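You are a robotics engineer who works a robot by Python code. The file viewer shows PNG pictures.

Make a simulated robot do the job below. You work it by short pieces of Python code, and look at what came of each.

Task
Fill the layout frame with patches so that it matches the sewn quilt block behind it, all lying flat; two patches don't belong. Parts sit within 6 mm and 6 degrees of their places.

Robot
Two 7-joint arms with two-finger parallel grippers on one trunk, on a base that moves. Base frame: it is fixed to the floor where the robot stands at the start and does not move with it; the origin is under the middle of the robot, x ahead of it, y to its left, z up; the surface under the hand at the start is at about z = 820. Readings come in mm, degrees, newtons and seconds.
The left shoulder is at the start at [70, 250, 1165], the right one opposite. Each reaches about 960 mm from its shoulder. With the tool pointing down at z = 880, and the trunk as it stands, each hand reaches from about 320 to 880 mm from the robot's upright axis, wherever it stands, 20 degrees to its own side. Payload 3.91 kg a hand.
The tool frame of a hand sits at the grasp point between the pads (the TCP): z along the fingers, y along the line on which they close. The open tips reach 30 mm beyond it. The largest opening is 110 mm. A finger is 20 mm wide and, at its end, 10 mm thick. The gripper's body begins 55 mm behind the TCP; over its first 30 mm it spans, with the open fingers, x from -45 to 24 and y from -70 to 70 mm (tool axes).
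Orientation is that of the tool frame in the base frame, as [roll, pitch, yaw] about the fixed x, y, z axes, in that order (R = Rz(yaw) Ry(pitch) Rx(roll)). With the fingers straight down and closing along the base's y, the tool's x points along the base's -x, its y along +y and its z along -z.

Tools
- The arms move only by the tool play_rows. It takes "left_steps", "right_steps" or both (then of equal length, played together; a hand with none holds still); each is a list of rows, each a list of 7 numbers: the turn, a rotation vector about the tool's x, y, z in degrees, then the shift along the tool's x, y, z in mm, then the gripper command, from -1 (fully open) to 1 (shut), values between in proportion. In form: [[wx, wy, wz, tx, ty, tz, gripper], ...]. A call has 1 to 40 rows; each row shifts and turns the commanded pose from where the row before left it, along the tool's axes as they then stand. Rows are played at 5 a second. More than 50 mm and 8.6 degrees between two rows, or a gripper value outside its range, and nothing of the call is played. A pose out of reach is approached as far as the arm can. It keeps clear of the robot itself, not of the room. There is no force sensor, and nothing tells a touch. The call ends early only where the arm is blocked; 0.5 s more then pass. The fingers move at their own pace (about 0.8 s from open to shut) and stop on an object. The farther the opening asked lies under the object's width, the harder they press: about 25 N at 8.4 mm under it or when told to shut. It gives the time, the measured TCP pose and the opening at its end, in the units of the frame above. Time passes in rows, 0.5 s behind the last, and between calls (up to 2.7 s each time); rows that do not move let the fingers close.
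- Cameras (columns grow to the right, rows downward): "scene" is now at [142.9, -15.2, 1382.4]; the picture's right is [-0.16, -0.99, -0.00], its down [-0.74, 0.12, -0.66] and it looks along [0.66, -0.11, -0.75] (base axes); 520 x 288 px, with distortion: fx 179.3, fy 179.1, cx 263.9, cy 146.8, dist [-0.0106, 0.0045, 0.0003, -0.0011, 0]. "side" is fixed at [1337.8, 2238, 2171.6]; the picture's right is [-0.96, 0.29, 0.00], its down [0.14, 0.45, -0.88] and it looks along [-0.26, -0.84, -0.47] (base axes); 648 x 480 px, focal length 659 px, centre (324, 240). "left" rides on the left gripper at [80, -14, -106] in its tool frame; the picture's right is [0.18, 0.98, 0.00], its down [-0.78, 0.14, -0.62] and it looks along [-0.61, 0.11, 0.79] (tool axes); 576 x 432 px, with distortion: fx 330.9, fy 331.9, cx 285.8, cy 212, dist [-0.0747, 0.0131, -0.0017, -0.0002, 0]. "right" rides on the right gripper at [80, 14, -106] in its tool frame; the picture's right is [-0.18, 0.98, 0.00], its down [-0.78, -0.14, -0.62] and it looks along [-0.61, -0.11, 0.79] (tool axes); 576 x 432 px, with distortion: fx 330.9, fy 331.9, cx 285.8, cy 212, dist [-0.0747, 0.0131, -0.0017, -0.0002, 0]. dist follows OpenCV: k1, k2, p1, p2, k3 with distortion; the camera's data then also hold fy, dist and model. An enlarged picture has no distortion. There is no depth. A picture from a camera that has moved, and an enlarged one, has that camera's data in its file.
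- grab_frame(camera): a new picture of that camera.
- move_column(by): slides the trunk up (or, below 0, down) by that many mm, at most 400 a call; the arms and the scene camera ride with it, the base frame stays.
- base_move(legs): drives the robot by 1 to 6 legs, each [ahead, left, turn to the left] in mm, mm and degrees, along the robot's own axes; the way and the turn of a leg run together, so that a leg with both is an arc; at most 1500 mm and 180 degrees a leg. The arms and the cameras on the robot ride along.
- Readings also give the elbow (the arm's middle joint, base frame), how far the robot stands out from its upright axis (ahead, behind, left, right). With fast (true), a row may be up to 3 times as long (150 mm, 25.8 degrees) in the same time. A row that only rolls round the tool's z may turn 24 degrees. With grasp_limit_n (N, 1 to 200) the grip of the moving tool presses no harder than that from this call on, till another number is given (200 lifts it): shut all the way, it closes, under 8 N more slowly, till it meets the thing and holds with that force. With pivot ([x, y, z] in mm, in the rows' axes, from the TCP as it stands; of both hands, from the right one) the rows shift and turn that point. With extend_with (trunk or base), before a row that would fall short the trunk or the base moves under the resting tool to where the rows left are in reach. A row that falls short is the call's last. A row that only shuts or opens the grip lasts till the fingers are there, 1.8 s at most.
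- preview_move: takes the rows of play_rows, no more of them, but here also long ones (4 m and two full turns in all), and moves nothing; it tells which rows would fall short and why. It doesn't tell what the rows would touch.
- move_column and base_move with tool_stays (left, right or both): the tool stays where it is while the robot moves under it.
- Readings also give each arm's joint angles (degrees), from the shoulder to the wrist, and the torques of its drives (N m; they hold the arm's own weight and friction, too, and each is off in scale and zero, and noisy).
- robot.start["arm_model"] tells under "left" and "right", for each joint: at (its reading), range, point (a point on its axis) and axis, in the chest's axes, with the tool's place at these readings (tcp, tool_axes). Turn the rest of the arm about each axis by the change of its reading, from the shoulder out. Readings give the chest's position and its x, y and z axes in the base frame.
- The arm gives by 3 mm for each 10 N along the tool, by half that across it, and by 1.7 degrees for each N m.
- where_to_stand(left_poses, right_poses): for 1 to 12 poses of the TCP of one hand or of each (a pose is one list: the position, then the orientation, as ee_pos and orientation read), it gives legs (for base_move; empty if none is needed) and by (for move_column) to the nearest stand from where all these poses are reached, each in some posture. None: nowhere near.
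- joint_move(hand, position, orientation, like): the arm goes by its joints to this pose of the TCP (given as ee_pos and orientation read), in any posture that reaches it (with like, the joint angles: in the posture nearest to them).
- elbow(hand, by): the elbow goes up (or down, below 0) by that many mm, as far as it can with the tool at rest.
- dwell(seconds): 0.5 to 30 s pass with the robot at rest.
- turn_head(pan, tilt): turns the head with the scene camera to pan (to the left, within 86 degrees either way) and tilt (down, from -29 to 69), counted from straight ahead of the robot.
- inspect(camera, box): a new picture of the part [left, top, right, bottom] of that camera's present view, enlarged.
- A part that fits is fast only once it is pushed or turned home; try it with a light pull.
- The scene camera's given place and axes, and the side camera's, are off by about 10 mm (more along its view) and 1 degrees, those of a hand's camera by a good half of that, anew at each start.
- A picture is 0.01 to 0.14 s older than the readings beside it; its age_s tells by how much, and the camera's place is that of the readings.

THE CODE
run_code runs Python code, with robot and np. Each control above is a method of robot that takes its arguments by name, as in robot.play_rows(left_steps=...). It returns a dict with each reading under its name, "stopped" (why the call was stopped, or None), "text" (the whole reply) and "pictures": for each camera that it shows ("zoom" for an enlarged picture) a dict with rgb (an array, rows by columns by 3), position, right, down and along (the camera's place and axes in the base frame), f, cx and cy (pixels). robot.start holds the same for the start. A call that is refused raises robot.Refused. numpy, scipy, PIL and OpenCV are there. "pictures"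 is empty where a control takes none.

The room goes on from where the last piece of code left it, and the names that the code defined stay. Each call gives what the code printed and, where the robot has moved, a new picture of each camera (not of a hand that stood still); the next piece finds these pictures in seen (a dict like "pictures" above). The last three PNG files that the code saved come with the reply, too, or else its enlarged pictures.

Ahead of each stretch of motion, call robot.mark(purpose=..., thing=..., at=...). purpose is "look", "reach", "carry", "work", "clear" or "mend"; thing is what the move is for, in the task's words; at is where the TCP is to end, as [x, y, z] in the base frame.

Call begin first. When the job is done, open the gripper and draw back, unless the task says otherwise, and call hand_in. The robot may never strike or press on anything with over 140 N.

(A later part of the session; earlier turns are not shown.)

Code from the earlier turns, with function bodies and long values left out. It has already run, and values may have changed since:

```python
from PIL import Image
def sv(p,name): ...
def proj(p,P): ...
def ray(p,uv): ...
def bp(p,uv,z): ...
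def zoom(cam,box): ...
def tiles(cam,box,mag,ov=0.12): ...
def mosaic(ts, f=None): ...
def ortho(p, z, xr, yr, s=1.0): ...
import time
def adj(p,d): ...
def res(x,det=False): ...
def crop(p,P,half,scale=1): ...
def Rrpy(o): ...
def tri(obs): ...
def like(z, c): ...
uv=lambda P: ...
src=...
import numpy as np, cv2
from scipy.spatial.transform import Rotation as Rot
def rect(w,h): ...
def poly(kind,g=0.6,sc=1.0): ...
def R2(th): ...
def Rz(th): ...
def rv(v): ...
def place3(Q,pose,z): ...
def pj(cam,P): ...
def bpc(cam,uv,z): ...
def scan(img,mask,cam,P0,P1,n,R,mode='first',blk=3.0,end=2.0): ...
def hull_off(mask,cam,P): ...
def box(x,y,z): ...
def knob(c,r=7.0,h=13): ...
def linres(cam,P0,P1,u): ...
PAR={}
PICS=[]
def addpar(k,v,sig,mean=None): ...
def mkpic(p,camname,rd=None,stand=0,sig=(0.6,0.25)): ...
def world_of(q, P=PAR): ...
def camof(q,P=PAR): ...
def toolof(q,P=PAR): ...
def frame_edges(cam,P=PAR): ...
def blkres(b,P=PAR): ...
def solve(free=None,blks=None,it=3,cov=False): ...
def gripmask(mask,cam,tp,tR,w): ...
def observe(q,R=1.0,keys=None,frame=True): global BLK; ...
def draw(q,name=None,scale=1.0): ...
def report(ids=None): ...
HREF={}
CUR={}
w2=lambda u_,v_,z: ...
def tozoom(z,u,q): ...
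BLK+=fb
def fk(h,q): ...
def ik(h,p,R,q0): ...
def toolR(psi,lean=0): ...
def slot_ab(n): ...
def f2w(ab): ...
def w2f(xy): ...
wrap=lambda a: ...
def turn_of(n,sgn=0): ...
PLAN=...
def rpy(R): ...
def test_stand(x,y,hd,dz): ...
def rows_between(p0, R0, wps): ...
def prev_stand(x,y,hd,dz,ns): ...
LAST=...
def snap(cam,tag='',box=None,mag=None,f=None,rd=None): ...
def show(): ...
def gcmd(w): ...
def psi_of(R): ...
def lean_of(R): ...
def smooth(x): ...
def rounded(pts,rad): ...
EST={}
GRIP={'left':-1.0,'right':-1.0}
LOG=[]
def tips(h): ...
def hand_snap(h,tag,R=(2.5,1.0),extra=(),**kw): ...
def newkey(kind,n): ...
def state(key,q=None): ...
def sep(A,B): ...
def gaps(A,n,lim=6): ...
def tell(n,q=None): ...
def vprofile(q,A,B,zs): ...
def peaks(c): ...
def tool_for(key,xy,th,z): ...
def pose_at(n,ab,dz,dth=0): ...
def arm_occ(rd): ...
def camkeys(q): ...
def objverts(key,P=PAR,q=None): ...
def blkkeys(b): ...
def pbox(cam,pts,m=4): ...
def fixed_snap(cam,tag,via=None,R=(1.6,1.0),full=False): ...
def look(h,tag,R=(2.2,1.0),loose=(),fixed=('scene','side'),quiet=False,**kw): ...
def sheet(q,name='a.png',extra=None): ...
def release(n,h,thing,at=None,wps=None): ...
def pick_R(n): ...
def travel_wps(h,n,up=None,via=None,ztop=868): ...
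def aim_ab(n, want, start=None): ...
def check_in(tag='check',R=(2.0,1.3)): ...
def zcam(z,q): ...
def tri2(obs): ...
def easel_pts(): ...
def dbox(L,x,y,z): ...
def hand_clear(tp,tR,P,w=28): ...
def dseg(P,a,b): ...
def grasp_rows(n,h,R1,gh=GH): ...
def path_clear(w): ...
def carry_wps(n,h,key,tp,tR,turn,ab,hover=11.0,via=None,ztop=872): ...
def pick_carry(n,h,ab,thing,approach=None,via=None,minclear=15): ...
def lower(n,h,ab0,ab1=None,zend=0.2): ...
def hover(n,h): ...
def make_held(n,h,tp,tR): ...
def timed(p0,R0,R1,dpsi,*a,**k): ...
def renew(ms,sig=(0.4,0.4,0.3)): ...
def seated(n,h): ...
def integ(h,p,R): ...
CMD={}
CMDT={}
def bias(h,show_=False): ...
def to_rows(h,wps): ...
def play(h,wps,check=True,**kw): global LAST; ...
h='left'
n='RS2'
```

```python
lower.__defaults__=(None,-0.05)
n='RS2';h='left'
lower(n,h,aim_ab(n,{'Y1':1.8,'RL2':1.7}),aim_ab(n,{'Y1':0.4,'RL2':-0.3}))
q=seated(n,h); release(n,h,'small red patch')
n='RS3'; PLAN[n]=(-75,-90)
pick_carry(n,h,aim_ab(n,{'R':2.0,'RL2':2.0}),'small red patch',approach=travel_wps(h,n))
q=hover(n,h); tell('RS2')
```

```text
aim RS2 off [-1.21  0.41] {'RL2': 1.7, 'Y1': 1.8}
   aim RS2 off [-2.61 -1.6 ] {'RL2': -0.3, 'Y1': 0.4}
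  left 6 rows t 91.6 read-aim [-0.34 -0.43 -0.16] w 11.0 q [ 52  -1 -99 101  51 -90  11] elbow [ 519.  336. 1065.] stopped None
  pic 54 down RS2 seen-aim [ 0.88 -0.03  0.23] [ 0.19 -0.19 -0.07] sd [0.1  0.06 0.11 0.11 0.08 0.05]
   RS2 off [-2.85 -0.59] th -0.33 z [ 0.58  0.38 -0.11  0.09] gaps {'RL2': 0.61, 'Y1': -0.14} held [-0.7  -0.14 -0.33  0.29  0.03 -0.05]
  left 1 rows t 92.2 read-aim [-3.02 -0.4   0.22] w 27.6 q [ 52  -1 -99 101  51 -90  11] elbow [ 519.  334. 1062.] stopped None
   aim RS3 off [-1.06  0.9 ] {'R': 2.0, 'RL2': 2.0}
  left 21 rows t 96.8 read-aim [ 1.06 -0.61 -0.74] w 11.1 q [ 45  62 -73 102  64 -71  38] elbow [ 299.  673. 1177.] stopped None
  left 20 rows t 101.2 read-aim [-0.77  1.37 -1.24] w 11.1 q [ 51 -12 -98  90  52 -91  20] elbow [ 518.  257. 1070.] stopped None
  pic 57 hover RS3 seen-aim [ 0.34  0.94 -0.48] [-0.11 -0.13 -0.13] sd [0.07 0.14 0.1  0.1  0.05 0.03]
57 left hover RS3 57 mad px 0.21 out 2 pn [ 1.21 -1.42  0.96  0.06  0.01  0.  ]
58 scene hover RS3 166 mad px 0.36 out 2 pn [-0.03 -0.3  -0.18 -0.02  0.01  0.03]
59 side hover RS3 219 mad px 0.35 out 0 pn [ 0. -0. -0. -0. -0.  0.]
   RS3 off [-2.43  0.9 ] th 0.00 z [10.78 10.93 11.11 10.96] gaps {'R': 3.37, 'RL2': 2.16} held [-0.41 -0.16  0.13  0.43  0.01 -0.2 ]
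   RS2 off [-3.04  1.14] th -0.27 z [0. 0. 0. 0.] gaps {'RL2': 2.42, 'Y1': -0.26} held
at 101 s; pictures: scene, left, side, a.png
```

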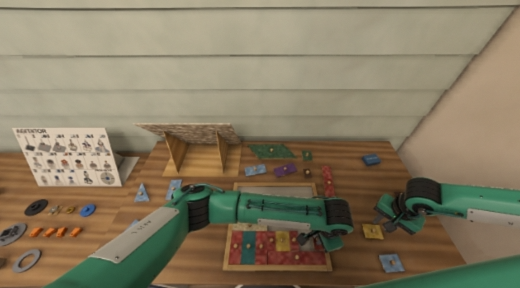

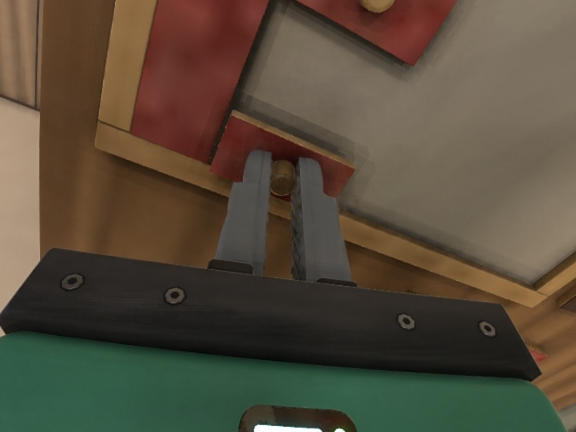

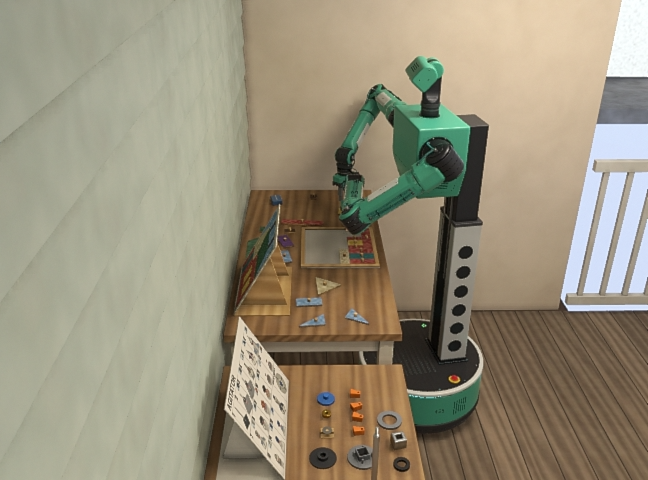

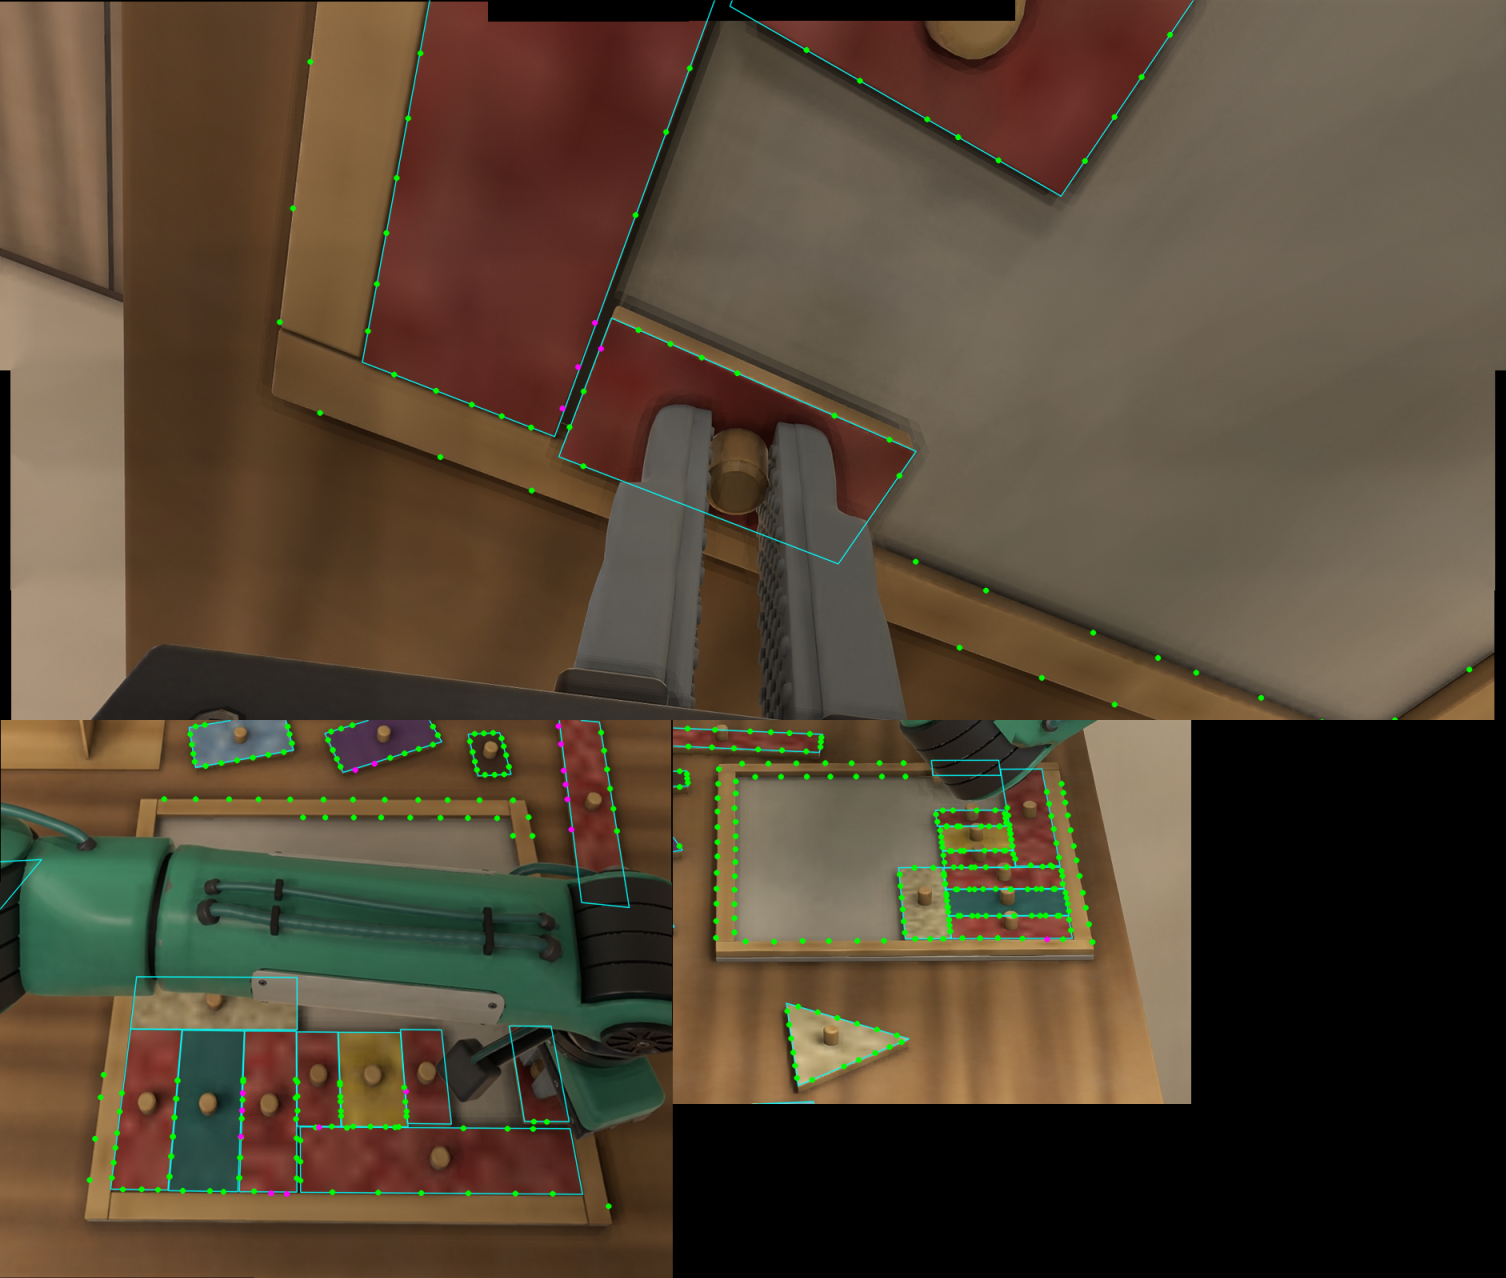

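```python
n='RS3';h='left'
lower(n,h,aim_ab(n,{'R':1.8,'RL2':1.7}),aim_ab(n,{'R':-0.2,'RL2':-0.2}))
q=seated(n,h); PLAN['BT1']=(-135,-180)
release(n,h,'small red patch',wps=travel_wps(h,'BT1',up=45))
renew([m for m in CUR if CUR[m][0]=='in'],(0.5,0.5,0.4))
qs=check_in(); [tell(m) for m in CUR if CUR[m][0]=='in']; draw(qs[0],'a.png')
```

```text
aim RS3 off [-0.86  0.44] {'R': 1.8, 'RL2': 1.7}
   aim RS3 off [ 1.14 -1.45] {'R': -0.2, 'RL2': -0.2}
  left 6 rows t 102.6 read-aim [-0.13  0.31  0.44] w 11.1 q [ 50 -13 -99  89  51 -91  20] elbow [ 512.  252. 1070.] stopped None
  pic 60 down RS3 seen-aim [1.05 0.45 0.8 ] [ 0.32 -0.28  0.02] sd [0.06 0.06 0.07 0.07 0.05 0.03]
   RS3 off [ 0.44 -0.26] th 0.11 z [0.16 0.07 0.39 0.48] gaps {'R': 0.45, 'RL2': 1.01} held [-0.19  0.03  0.23 -0.05  0.11 -0.42]
  left 22 rows t 108.4 read-aim [ 0.01 -0.55 -0.64] w 28.5 q [ 46  58 -60  87  69 -80  65] elbow [ 321.  665. 1166.] stopped None
   BE off [-0.69 -0.91] th -0.01 z [0. 0. 0. 0.] gaps {'L': 0.25, 'RD1': 0.32, 'RD2': -0.03, 'TEAL': 0.06, 'RS1': 0.88} held 
   RD1 off [-1.72 -0.46] th 0.07 z [0. 0. 0. 0.] gaps {'N': 0.3, 'BE': 0.32, 'TEAL': -0.28, 'RL2': 2.65, 'RS1': 0.83} held 
   RD2 off [-1.24 -0.13] th -0.20 z [0. 0. 0. 0.] gaps {'L': -0.48, 'N': 0.58, 'BE': -0.03, 'TEAL': 0.56} held 
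   TEAL off [-1.18 -0.38] th -0.54 z [0. 0. 0. 0.] gaps {'N': 0.18, 'BE': 0.06, 'RD1': -0.28, 'RD2': 0.56} held 
   RL2 off [ 0.23 -0.82] th -0.11 z [0. 0. 0. 0.] gaps {'R': 0.68, 'N': -0.21, 'RD1': 2.65, 'RS1': 0.45, 'RS2': 2.63, 'RS3': 0.73, 'Y1': 0.19} held 
   RS1 off [-1.65 -1.01] th -0.06 z [0. 0. 0. 0.] gaps {'BE': 0.88, 'RD1': 0.83, 'RL2': 0.45, 'Y1': -0.22} held 
   RS2 off [-3.1   1.04] th -0.00 z [0. 0. 0. 0.] gaps {'RL2': 2.63, 'Y1': 0.3} held 
   RS3 off [ 0.81 -1.02] th -0.03 z [0. 0. 0. 0.] gaps {'R': 0.12, 'RL2': 0.73} held 
   Y1 off [-2.62 -1.3 ] th 0.04 z [0. 0. 0. 0.] gaps {'RL2': 0.19, 'RS1': -0.22, 'RS2': 0.3} held
at 108 s; pictures: scene, left, side, a.png
```

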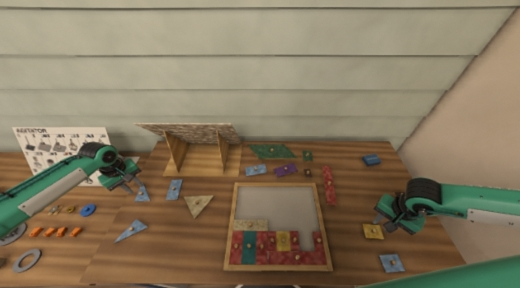

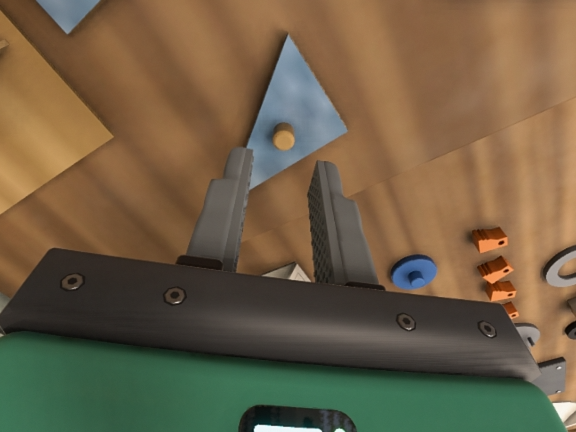

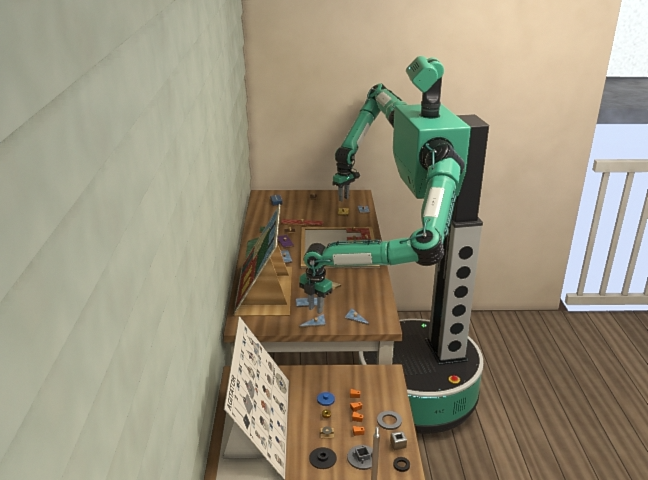

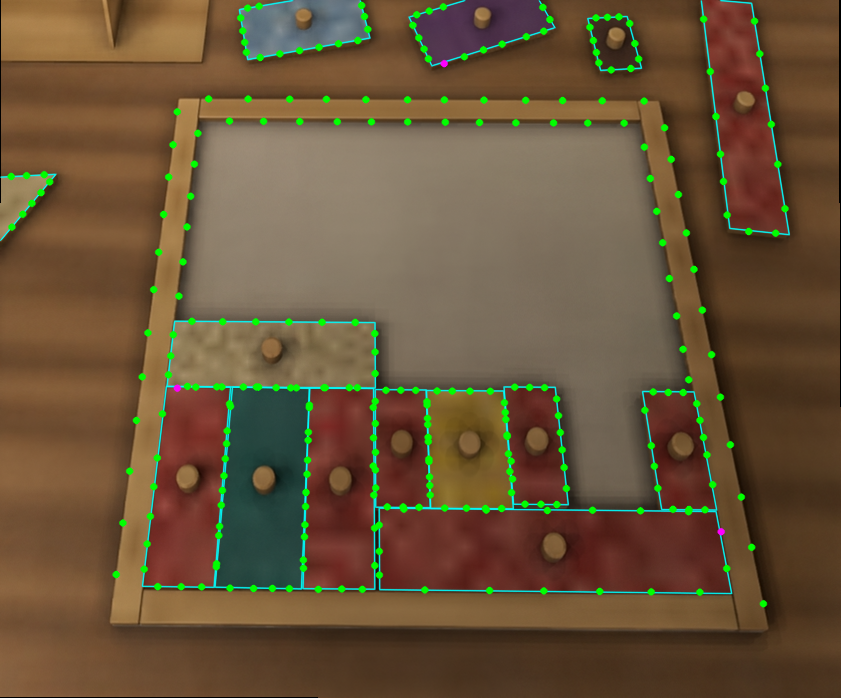

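```python
_observe=observe
def inside(A,p):
    d=np.roll(A,-1,0)-A; return ((d[:,0]*(p[1]-A[:,1])-d[:,1]*(p[0]-A[:,0]))>0).all()
def drop_seams(q):
    # the far cameras cannot tell the two edges of a narrow seam apart
    if 'tp' in q: return
    cam=camof(q); wa,wb=PAR['fd'][:2]; Ws={k:objverts(k,PAR,q) for k in q['objs'] if k[0]!='tab'}
    low={k:w2f(W) for k,W in Ws.items() if W[:,2].mean()<PAR['dims'][2]+9}
    for b in [b for b in BLK if b['pic']==q['id'] and b['key'] in low]:
        A=low[b['key']]; P=w2f(bpc(cam,b['u'],Ws[b['key']][:,2].mean())); keep=[]
        for p,e in zip(P,b['e']):
            d=A[(e+1)%len(A)]-A[e]; o=p+2.2*np.array([d[1],-d[0]])/np.linalg.norm(d)
            keep.append(abs(o[0])<wa and abs(o[1])<wb and not any(inside(B,o) for k,B in low.items() if k!=b['key']))
        keep=np.array(keep); b['u']=b['u'][keep]; b['e']=b['e'][keep]
    BLK[:]=[b for b in BLK if len(b['u'])]
def observe(q,*a,**k):
    r=_observe(q,*a,**k); drop_seams(q); return r
for q in PICS: drop_seams(q)
t0=time.time(); sd=solve(it=2,cov=True); show(); print(time.time()-t0); [tell(m) for m in CUR if CUR[m][0]=='in']
for h in ('left','right'):
    b=bias(h); EST[h]=(CMD[h][0]+b[:3],rv(b[3:])@CMD[h][1]); print(h,b)
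n='Y2';h='right'
q=hand_snap(h,'pre Y2')
pick_carry(n,h,aim_ab(n,{'RS2':'RS3','RL2':2.0}),'yellow patch')
q=hover(n,h)
```

```text
he_scene [-9.403, 3.171, 13.912, -0.001, -0.307, 0.054] [0.37 0.42 0.53 0.03 0.03 0.03]
he_left [2.116, -1.029, 0.453, 0.154, -0.063, -0.243] [0.15 0.2  0.3  0.04 0.04 0.04]
he_right [-1.568, 0.145, -5.469, 0.694, -0.128, 0.191] [0.28 0.29 0.37 0.08 0.08 0.06]
('stand', 1) [0.535, -0.309, 0.199, -0.01, 0.034, 0.044] [0.24 0.25 0.33 0.02 0.02 0.04]
dims [0.434, 1.001, 825.695, 5.008] [0.01 0.   0.46 0.04]
frame [557.979, -123.865, -105.436] [0.12 0.13 0.04]
fd [160.731, 144.617, 15.758, 829.567, 823.675, 0.486] [0.11 0.1  0.04 0.47 0.46 0.17]
fing [9.722, 0.594, 30.042] [0.06 0.12 0.26]
8.28521990776062
   BE off [-0.71 -0.79] th 0.04 z [0. 0. 0. 0.] gaps {'L': 0.24, 'RD1': 0.69, 'RD2': -0.15, 'TEAL': 0.47, 'RS1': 1.25} held 
   RD1 off [-1.51 -0.58] th 0.06 z [0. 0. 0. 0.] gaps {'N': 0.27, 'BE': 0.69, 'TEAL': 0.18, 'RL2': 2.49, 'RS1': 0.54} held 
   RD2 off [-0.79  0.06] th -0.36 z [0. 0. 0. 0.] gaps {'L': -0.15, 'N': 0.81, 'BE': -0.15, 'TEAL': 0.47} held 
   TEAL off [-1.17 -0.54] th -0.33 z [0. 0. 0. 0.] gaps {'N': 0.2, 'BE': 0.47, 'RD1': 0.18, 'RD2': 0.47} held 
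   RL2 off [ 0.16 -0.74] th 0.12 z [0. 0. 0. 0.] gaps {'R': 0.77, 'N': -0.06, 'RD1': 2.49, 'RS1': 0.66, 'RS2': 2.77, 'RS3': 0.35, 'Y1': 0.41} held 
   RS1 off [-1.85 -1.1 ] th 0.07 z [0. 0. 0. 0.] gaps {'BE': 1.25, 'RD1': 0.54, 'RL2': 0.66, 'Y1': 0.35} held 
   RS2 off [-3.1   1.25] th -0.22 z [0. 0. 0. 0.] gaps {'RL2': 2.77, 'Y1': -0.07} held 
   RS3 off [ 0.42 -1.07] th 0.22 z [0. 0. 0. 0.] gaps {'R': 0.43, 'RL2': 0.35} held 
   Y1 off [-2.34 -1.28] th 0.13 z [0. 0. 0. 0.] gaps {'RL2': 0.41, 'RS1': 0.35, 'RS2': -0.07} held 
left [-0.41  0.77 -0.94 -0.01  0.11 -0.03]
right [-0.12  0.65  0.63 -0.01  0.12 -0.07]
  pic 65 pre Y2 seen-aim [0.15 0.89 0.16] [-0.23 -0.04  0.34] | cam-aim [-1.65 -0.17 -0.08]
65 right pre Y2 58 mad px 0.30 out 0 pn [ 0.95  1.45 -0.09 -0.04  0.08  0.02]
   aim Y2 off [-1.34  0.52] {'RL2': 2.0, 'RS2': 2.51, 'RS3': 2.51}
  right 8 rows t 111.0 read-aim [ 0.18 -2.45  0.3 ] w 11.0 q [  50   87 -101  126 -128   52  -73] elbow [ 377. -570. 1284.] stopped None
  right 18 rows t 115.1 read-aim [ 0.47 -0.7   0.4 ] w 11.0 q [  57   48 -107  133 -136   78 -127] elbow [ 562. -429. 1155.] stopped None
  pic 66 hover Y2 seen-aim [-0.02 -0.07 -0.87] [-0.29  0.    0.26] sd [0.08 0.06 0.07 0.05 0.09 0.02]
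66 right hover Y2 99 mad px 0.28 out 1 pn [ 0.31  2.38  0.07 -0.04  0.06  0.03]
67 scene hover Y2 133 mad px 0.20 out 1 pn [ 0.15 -0.13  0.06  0.01  0.01  0.01]
68 side hover Y2 60 mad px 0.39 out 0 pn [-0.  0.  0.  0.  0. -0.]
   Y2 off [ 0.7  -0.02] th 0.27 z [13.19 10.    9.43 12.63] gaps {'RL2': 1.36, 'RS2': 4.45, 'RS3': 0.52} held [ 1.81 -0.59  0.    1.18 -0.59  4.16]
at 115 s; pictures: scene, right, side, a.png
```

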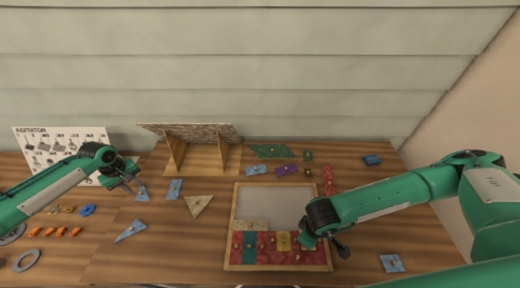

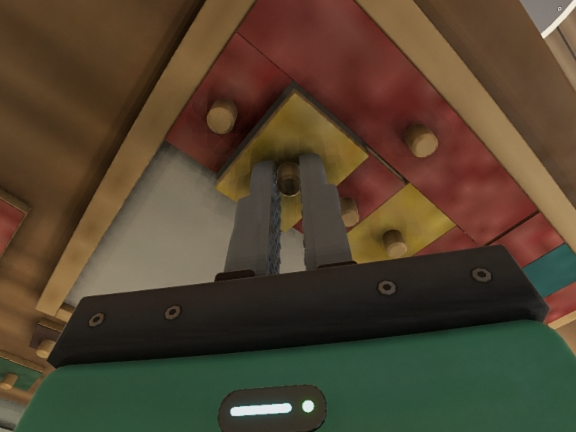

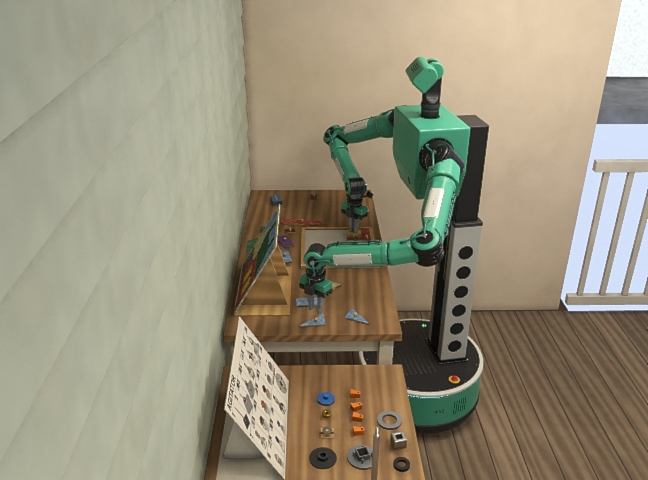

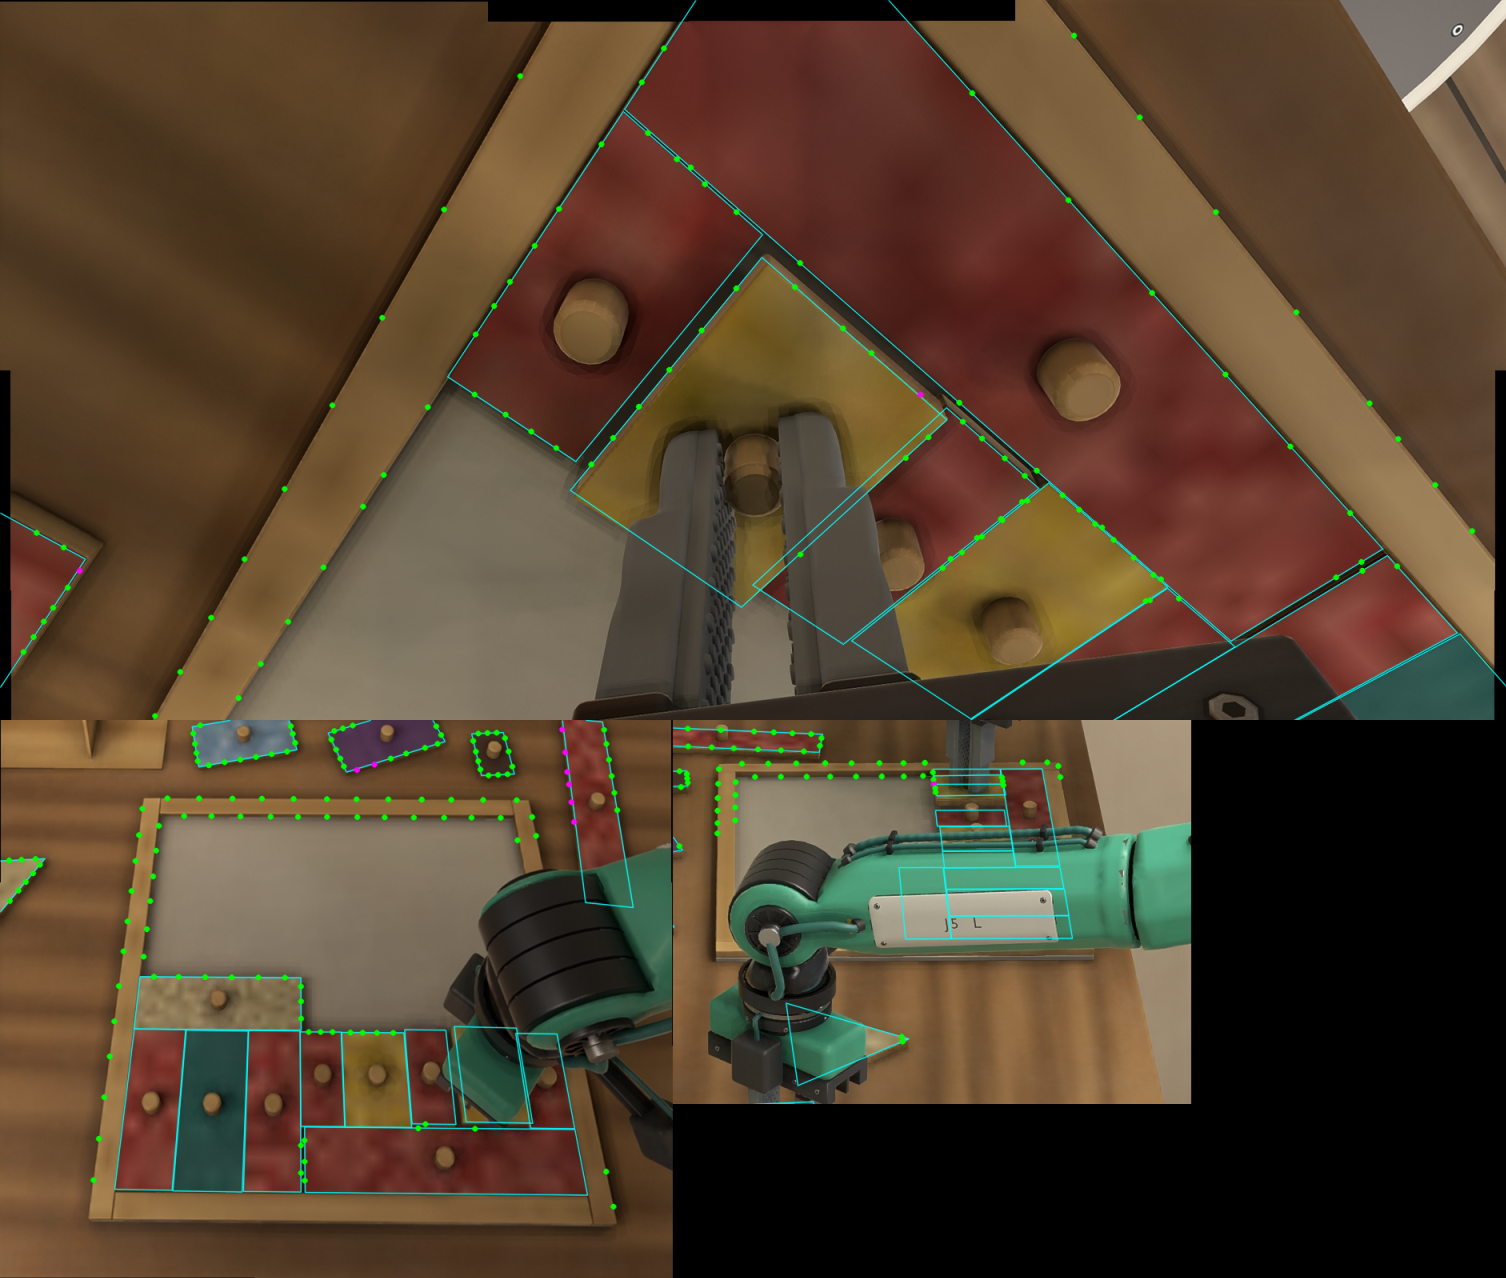

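```python
a=cv2.resize(draw(q)[290:790,680:1220],None,fx=1.8,fy=1.8,interpolation=cv2.INTER_CUBIC); b=cv2.resize(np.clip(q['img'][290:790,680:1220]*1.6,0,255).astype(np.uint8),None,fx=1.8,fy=1.8,interpolation=cv2.INTER_CUBIC)
Image.fromarray(np.hstack([a,b])).save('a.png')
```

```text
at 115 s; pictures: a.png
```

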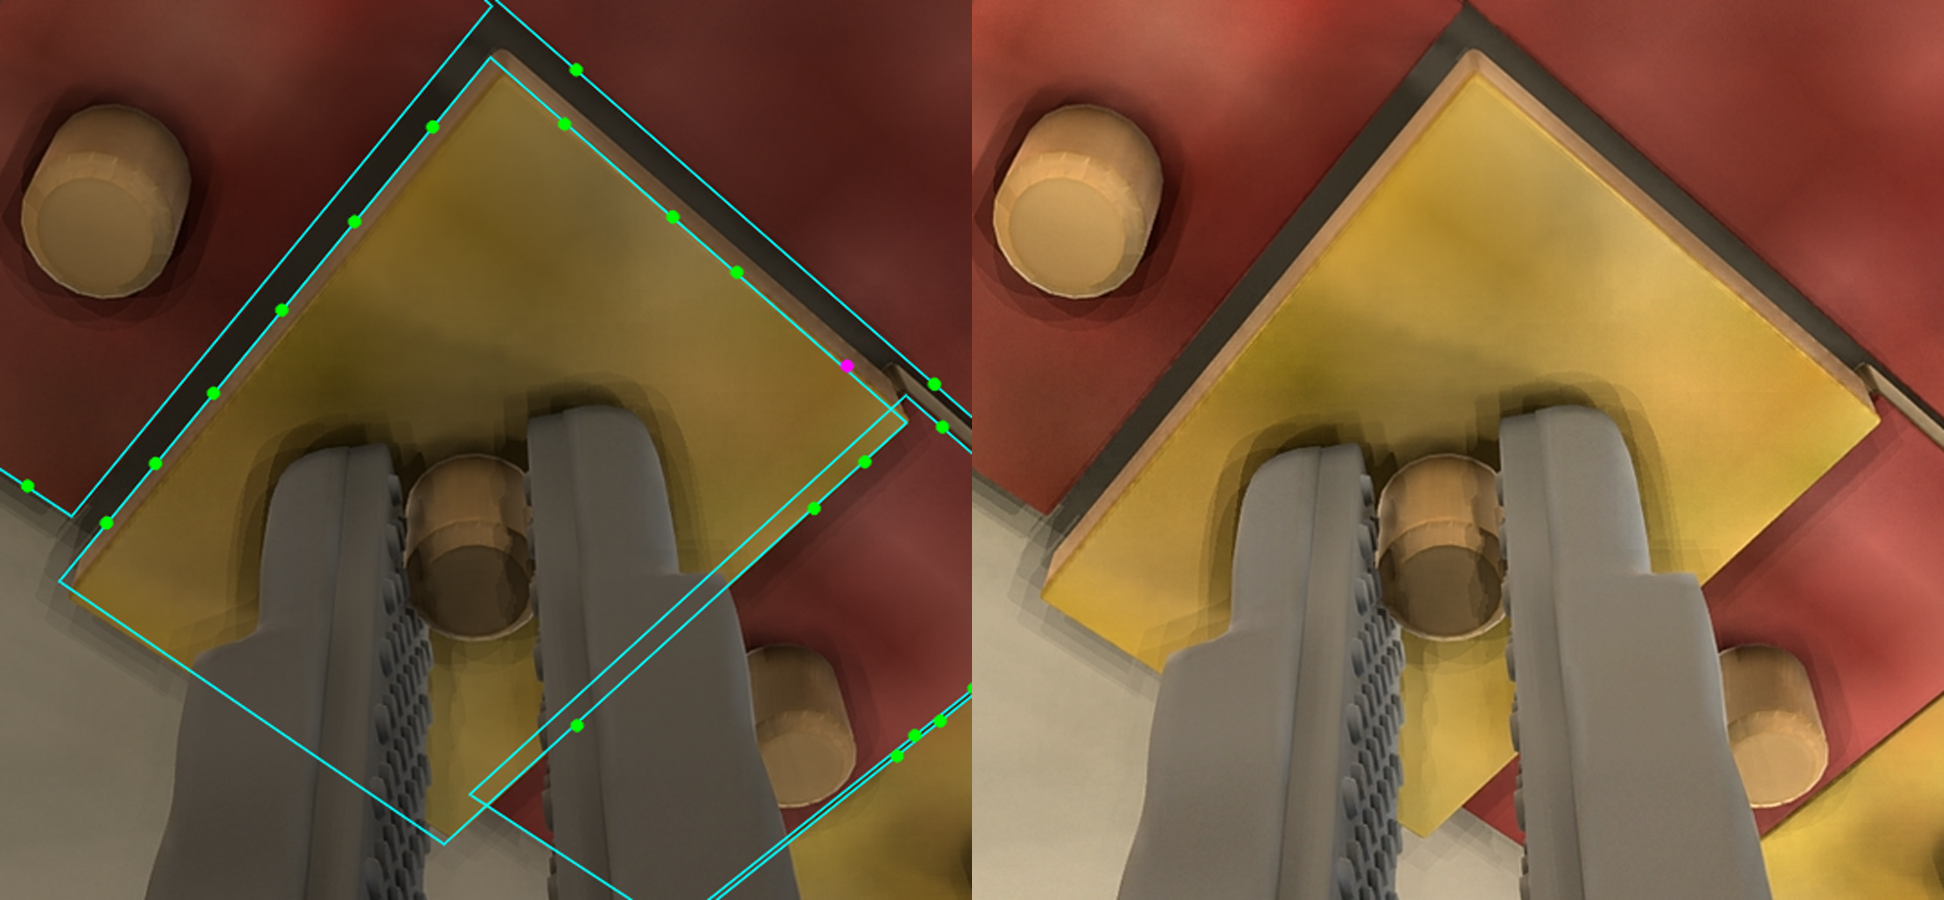

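```python
s2=src[src.index('def scan'):src.index('def hull_off')].replace("thr=max(0.4*mx,4.0) if mode=='first'","thr=(max(0.2*mx,2.6) if ppm>2.6 else max(0.35*mx,4.0)) if mode=='first'")
exec(s2)
def make_held(n,h,tp,tR):
    k=PAR[CUR[n]]; z=PAR['dims'][2]+(PAR['dims'][3] if CUR[n][0]=='in' else 0); key=newkey('held',n)
    th=PAR['frame'][2]-turn_of(n,PLAN[n][1])
    HREF[key]=(tR.T@(np.r_[k[:2],z]-tp),tR.T@Rz(th)); addpar(key,np.zeros(6),[1.0,1.0,1.5,0.8,0.5,0.5]); return key
def refit(q,R=(1.3,0.8),reset=True):
    key=[k for k in q['objs'] if k[0]=='held'][0]
    if reset: addpar(key,np.zeros(6),[1.0,1.0,1.5,0.8,0.5,0.5])
    qs=[q]+q['others']; fr=[('pn',x['id']) for x in qs]+[k for k in q['objs'] if k[0]!='tab']
    for R_ in R:
        for x in qs: observe(x,R_ if x is q else 1.3)
        solve(fr,it=3)
    EST[q['cam']]=toolof(q); report([x['id'] for x in qs]); tell(key[1],q)
def close_up(q,name='b.png'):
    key=[k for k in q['objs'] if k[0]=='held'][0]; u=pj(camof(q),objverts(key,PAR,q)); x0,y0=np.maximum(u.min(0)-50,0).astype(int); x1,y1=(u.max(0)+50).astype(int)
    qq=dict(q); qq['img']=np.clip(q['img']*1.45,0,255).astype(np.uint8); a=draw(qq)[y0:y1,x0:x1]; s_=min(2.0,1500/a.shape[1])
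    Image.fromarray(cv2.resize(a,None,fx=s_,fy=s_,interpolation=cv2.INTER_CUBIC)).save(name)
refit(q); close_up(q,'a.png'); [tell(m) for m in ('RS2','RS3','RL2')]
```

```text
66 right hover Y2 106 mad px 0.26 out 0 pn [ 0.33  2.37  0.16 -0.04  0.1   0.03]
67 scene hover Y2 132 mad px 0.20 out 1 pn [ 0.18 -0.06  0.02  0.01  0.01  0.01]
68 side hover Y2 58 mad px 0.36 out 0 pn [-0.  0. -0.  0.  0. -0.]
   Y2 off [-0.96  0.36] th 0.24 z [10.2  10.59 10.5  10.12] gaps {'RL2': 1.74, 'RS2': 2.79, 'RS3': 2.22} held [ 0.14 -0.21 -0.03  0.14 -0.12 -0.18]
   RS2 off [-3.13  1.07] th -0.23 z [0. 0. 0. 0.] gaps {'RL2': 2.49, 'Y1': 0.52} held 
   RS3 off [ 0.71 -0.96] th -0.35 z [0. 0. 0. 0.] gaps {'R': 0.06, 'RL2': 0.42} held 
   RL2 off [ 0.28 -0.61] th 0.00 z [0. 0. 0. 0.] gaps {'R': 0.68, 'N': 0.26, 'RD1': 2.67, 'RS1': 0.46, 'RS2': 2.49, 'RS3': 0.42, 'Y1': 0.32} held
at 115 s; pictures: a.png
```

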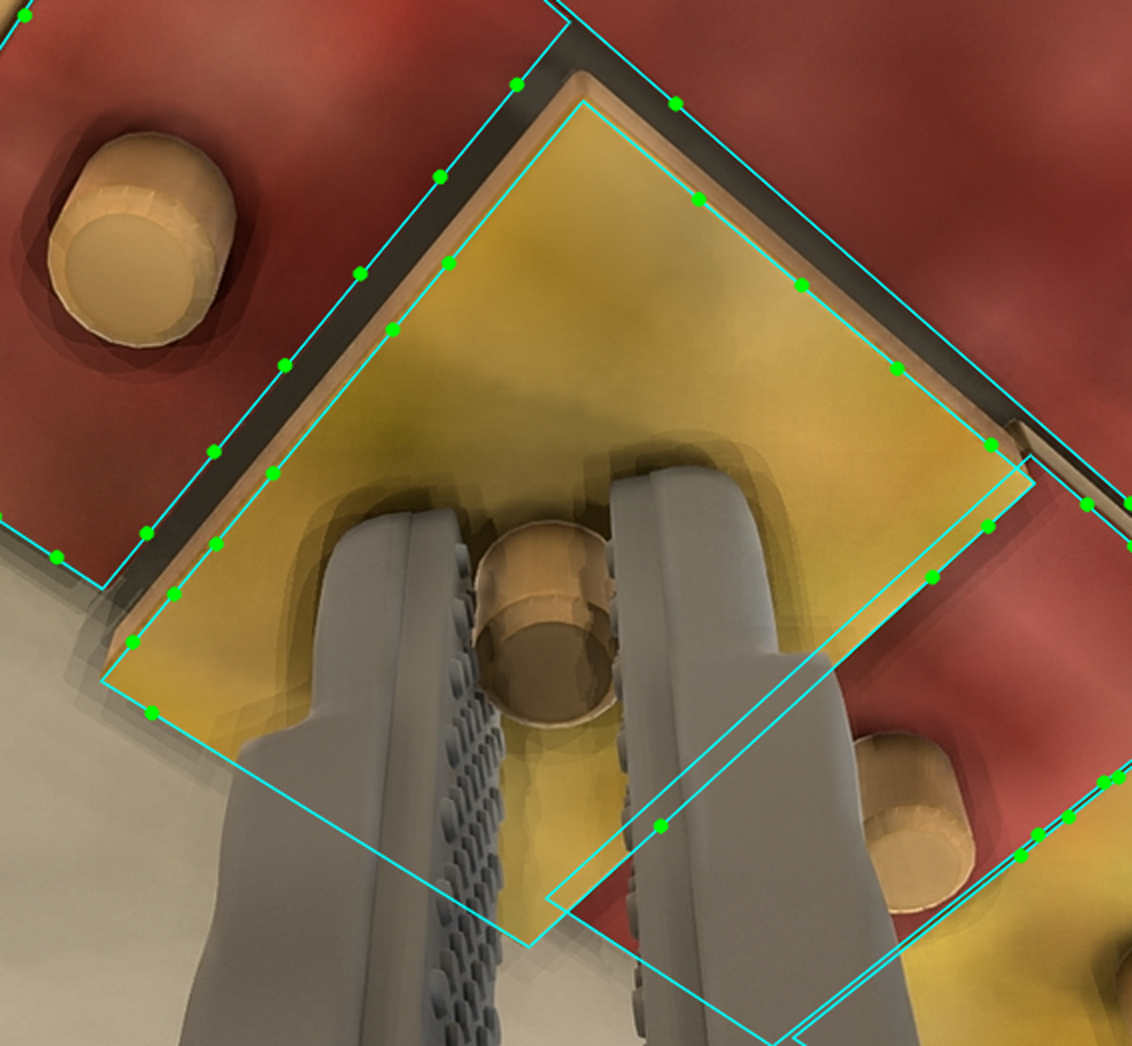

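```python
def hover(n,h):
    q=look(h,'hover '+n,R=(2.2,1.3,0.8)); tell(n,q); sheet(q); close_up(q); return q
n='Y2';h='right'
a0=aim_ab(n,{'RS2':'RS3','RL2':1.7}); lower(n,h,a0,a0-[0,1.9])
q=seated(n,h); release(n,h,'yellow patch')
n='RL1'
pick_carry(n,h,aim_ab(n,{'BE':'R','RS1+Y1+RS2+Y2+RS3':2.0}),'long red patch',approach=travel_wps(h,n))
q=hover(n,h); [tell(m) for m in ('Y2','RS2','BE')]
```

```text
aim Y2 off [-1.24  0.22] {'RL2': 1.7, 'RS2': 2.64, 'RS3': 2.64}
  right 6 rows t 116.6 read-aim [0.36 0.1  0.39] w 11.0 q [  56   48 -107  132 -137   77 -127] elbow [ 559. -429. 1153.] stopped None
  pic 69 down Y2 seen-aim [0.81 0.18 0.67] [ 0.12 -0.03 -0.22] sd [0.07 0.06 0.07 0.06 0.09 0.02]
   Y2 off [-1.64 -1.  ] th -0.43 z [0.56 0.39 0.76 0.93] gaps {'RL2': 0.29, 'RS2': 2.39, 'RS3': 2.77} held [ 0.2  -0.27 -0.24  0.19  0.22 -0.09]
  right 1 rows t 117.2 read-aim [-0.95  0.32 -0.28] w 27.7 q [  56   48 -107  132 -137   77 -127] elbow [ 558. -431. 1151.] stopped None
   aim RL1 off [-0.3   2.23] {'R': 1.26, 'BE': 1.26, 'RD1': 3.51, 'RS1': 4.06, 'RS2': 2.0, 'RS3': 4.06, 'Y1': 4.23, 'Y2': 3.92}
  right 26 rows t 122.8 read-aim [-0.49 -0.69  0.6 ] w 10.9 q [  51   60  -81  103 -115   71  -29] elbow [ 514. -485. 1182.] stopped None
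  right 18 rows t 127.1 read-aim [-0.65  0.11  1.1 ] w 10.9 q [  56   43  -98  125 -130   80  -83] elbow [ 573. -397. 1139.] stopped None
  pic 72 hover RL1 seen-aim [0.11 1.59 0.69] [-0.17 -0.24 -0.  ] sd [0.05 0.05 0.07 0.03 0.05 0.02]
72 right hover RL1 151 mad px 0.25 out 0 pn [-0.09  0.91 -0.18 -0.12 -0.03  0.07]
73 scene hover RL1 114 mad px 0.22 out 0 pn [ 0.23 -0.1   0.02  0.01  0.01  0.01]
74 side hover RL1 43 mad px 0.30 out 0 pn [-0.  0. -0.  0. -0. -0.]
   RL1 off [-1.69  2.74] th -0.49 z [11.42 11.36 11.66 11.73] gaps {'R': 2.49, 'BE': -0.32, 'RD1': 4.94, 'RS1': 5.27, 'RS2': 2.53, 'RS3': 3.76, 'Y1': 4.9, 'Y2': 3.96} held [ 0.12  0.67 -0.49 -0.15  0.17  0.11]
   Y2 off [-1.77 -0.87] th -0.09 z [0. 0. 0. 0.] gaps {'RL2': 0.54, 'RS2': 2.31, 'RS3': 3.07} held 
   RS2 off [-3.24  1.  ] th -0.18 z [0. 0. 0. 0.] gaps {'RL2': 2.42, 'Y1': 0.46, 'Y2': 2.31} held 
   BE off [-0.7  -0.67] th 0.10 z [0. 0. 0. 0.] gaps {'L': 0.23, 'RD1': 0.81, 'RD2': -0.1, 'TEAL': 0.67, 'RS1': 1.43} held
at 127 s; pictures: scene, right, side, a.png, b.png
```

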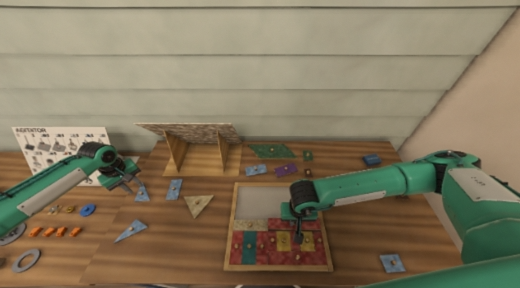

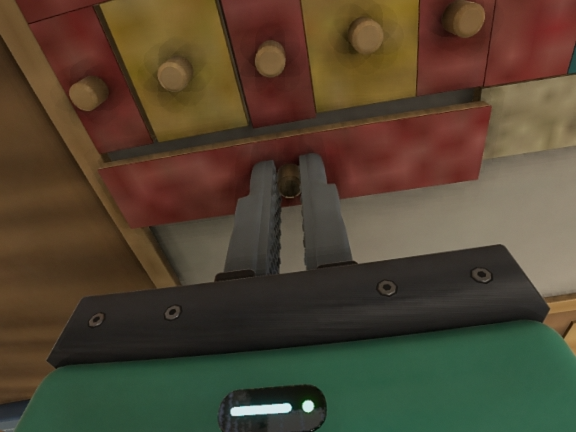

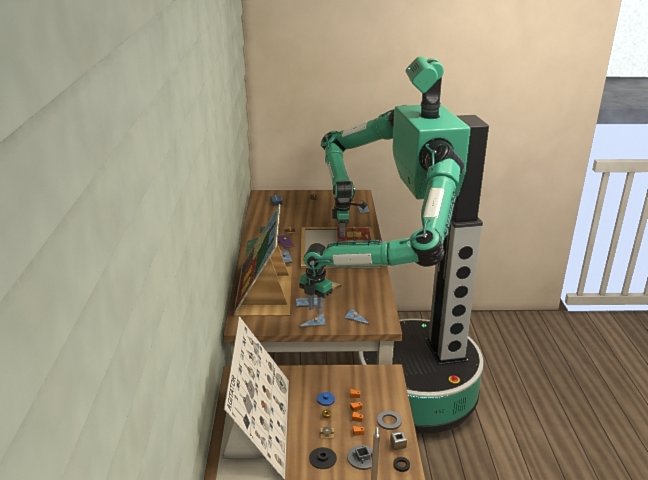

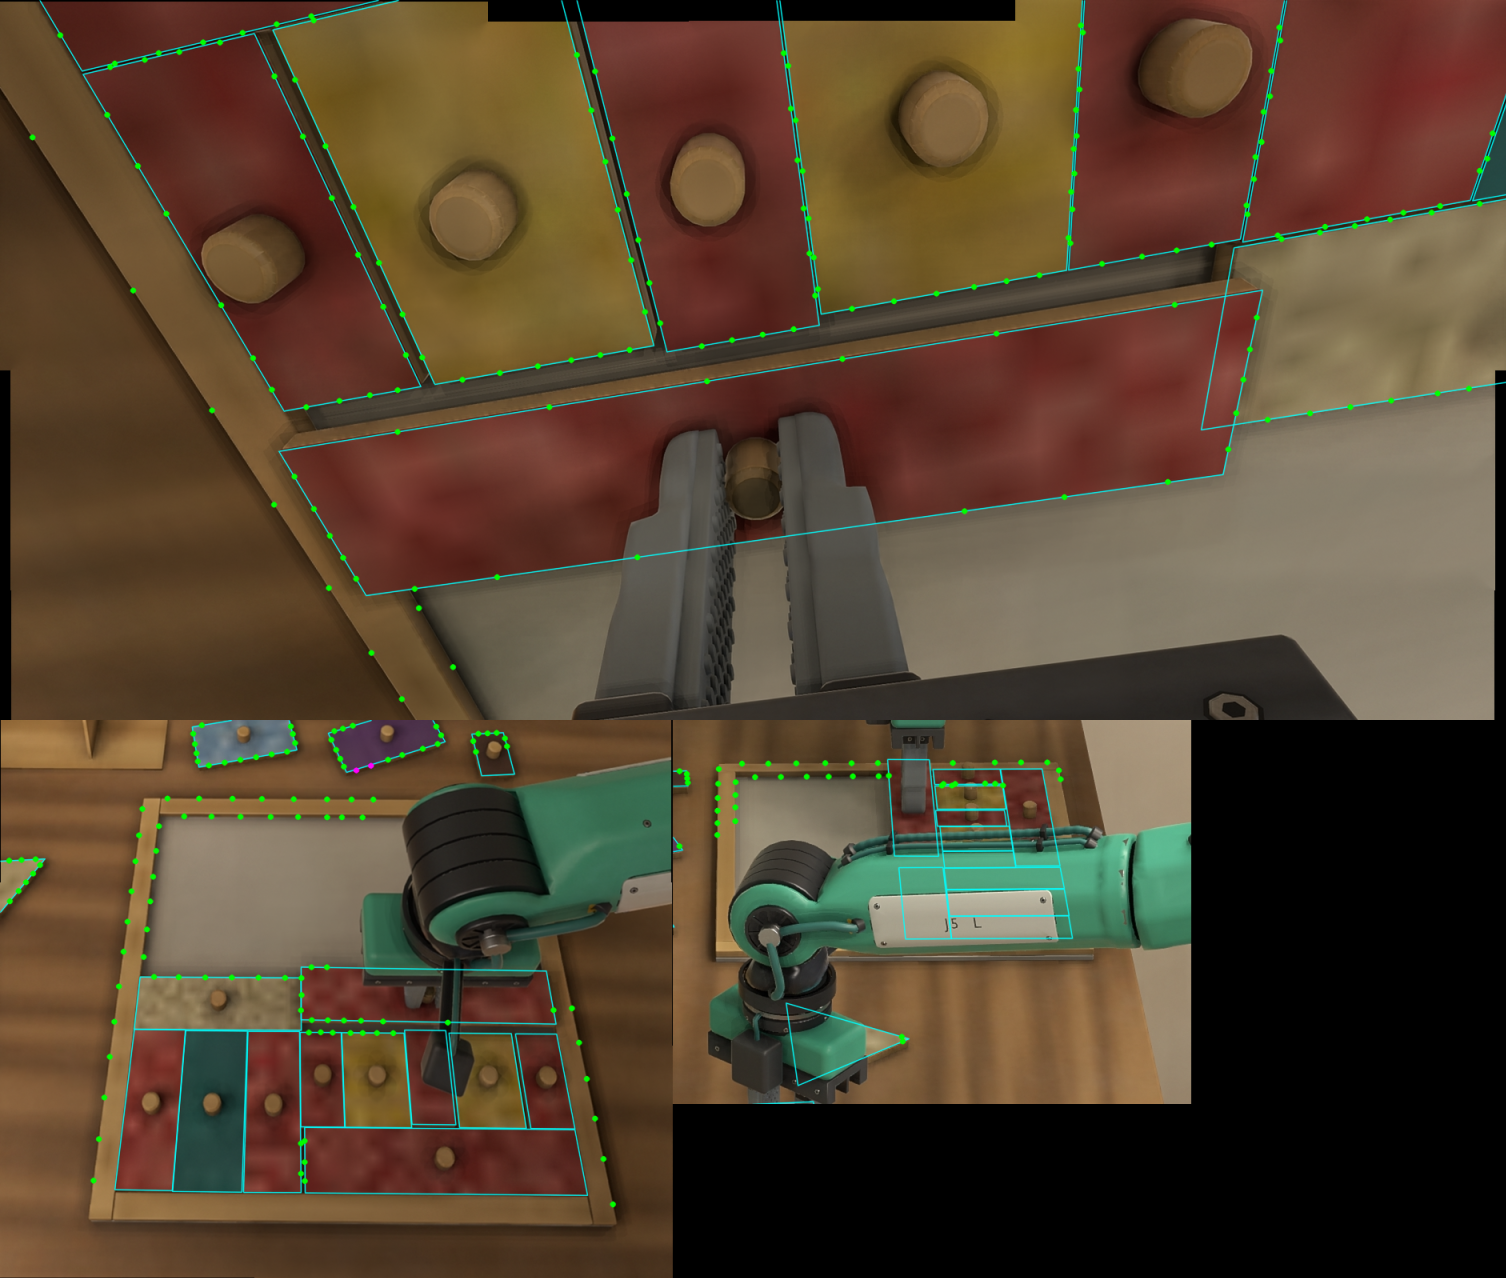

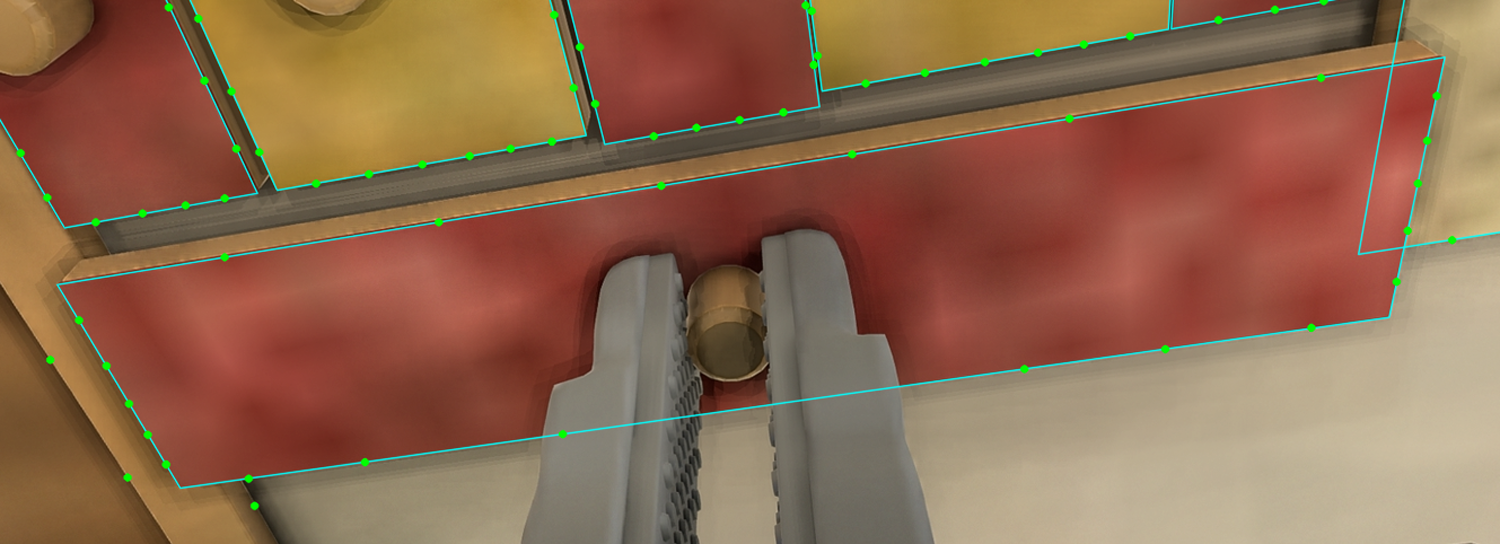

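```python
n='RL1';h='right'
a0=aim_ab(n,{'BE':'R','RS1+Y1+RS2+Y2+RS3':2.0})
play(h,[(*pose_at(n,a0,dz),1.0) for dz in (9.0,8.0)])
q=look(h,'low '+n,R=(1.5,0.8),quiet=True); tell(n,q); g=gaps(state(CUR[n],q)[3],n)
if min(g['BE'],g['R'])>0.55:
    a0=state(CUR[n],q)[0]*[1,0]+a0*[0,1]+[0.5*(g['R']-g['BE'])/2,0]; a1=np.array([a0[0],slot_ab(n)[1]-2.0])
    play(h,[(*pose_at(n,a0,dz),1.0) for dz in (4.5,1.2)]+[(*pose_at(n,a0+(a1-a0)*f,0.0),1.0) for f in (0.2,0.6,0.9,1.0)])
    renew(['RS2'],(1,2.5,1)); PAR[CUR['RS2']][:2]=f2w(w2f(PAR[CUR['RS2']][:2])-[0,2.0])
    q=seated(n,h); [tell(m) for m in ('Y2','RS2','BE')]
sheet(q)
```

```text
aim RL1 off [-0.29  2.18] {'R': 1.25, 'BE': 1.25, 'RD1': 3.55, 'RS1': 4.15, 'RS2': 2.0, 'RS3': 4.03, 'Y1': 4.19, 'Y2': 3.88}
  right 2 rows t 127.8 read-aim [-0.29 -1.31 -0.16] w 10.9 q [  55   44  -98  125 -129   80  -84] elbow [ 574. -399. 1138.] stopped None
  pic 75 low RL1 seen-aim [ 0.15 -1.01 -0.24] [-0.07  0.12 -0.02] sd [0.05 0.03 0.05 0.03 0.05 0.01]
   RL1 off [0.61 2.55] th -0.08 z [7.45 8.07 8.03 7.41] gaps {'R': 0.33, 'BE': 2.12, 'RD1': 4.06, 'RS1': 4.63, 'RS2': 2.45, 'RS3': 4.27, 'Y1': 4.59, 'Y2': 4.23} held [ 0.02  0.68 -0.55 -0.16  0.21  0.02]
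at 128 s; pictures: scene, right, side, a.png
```

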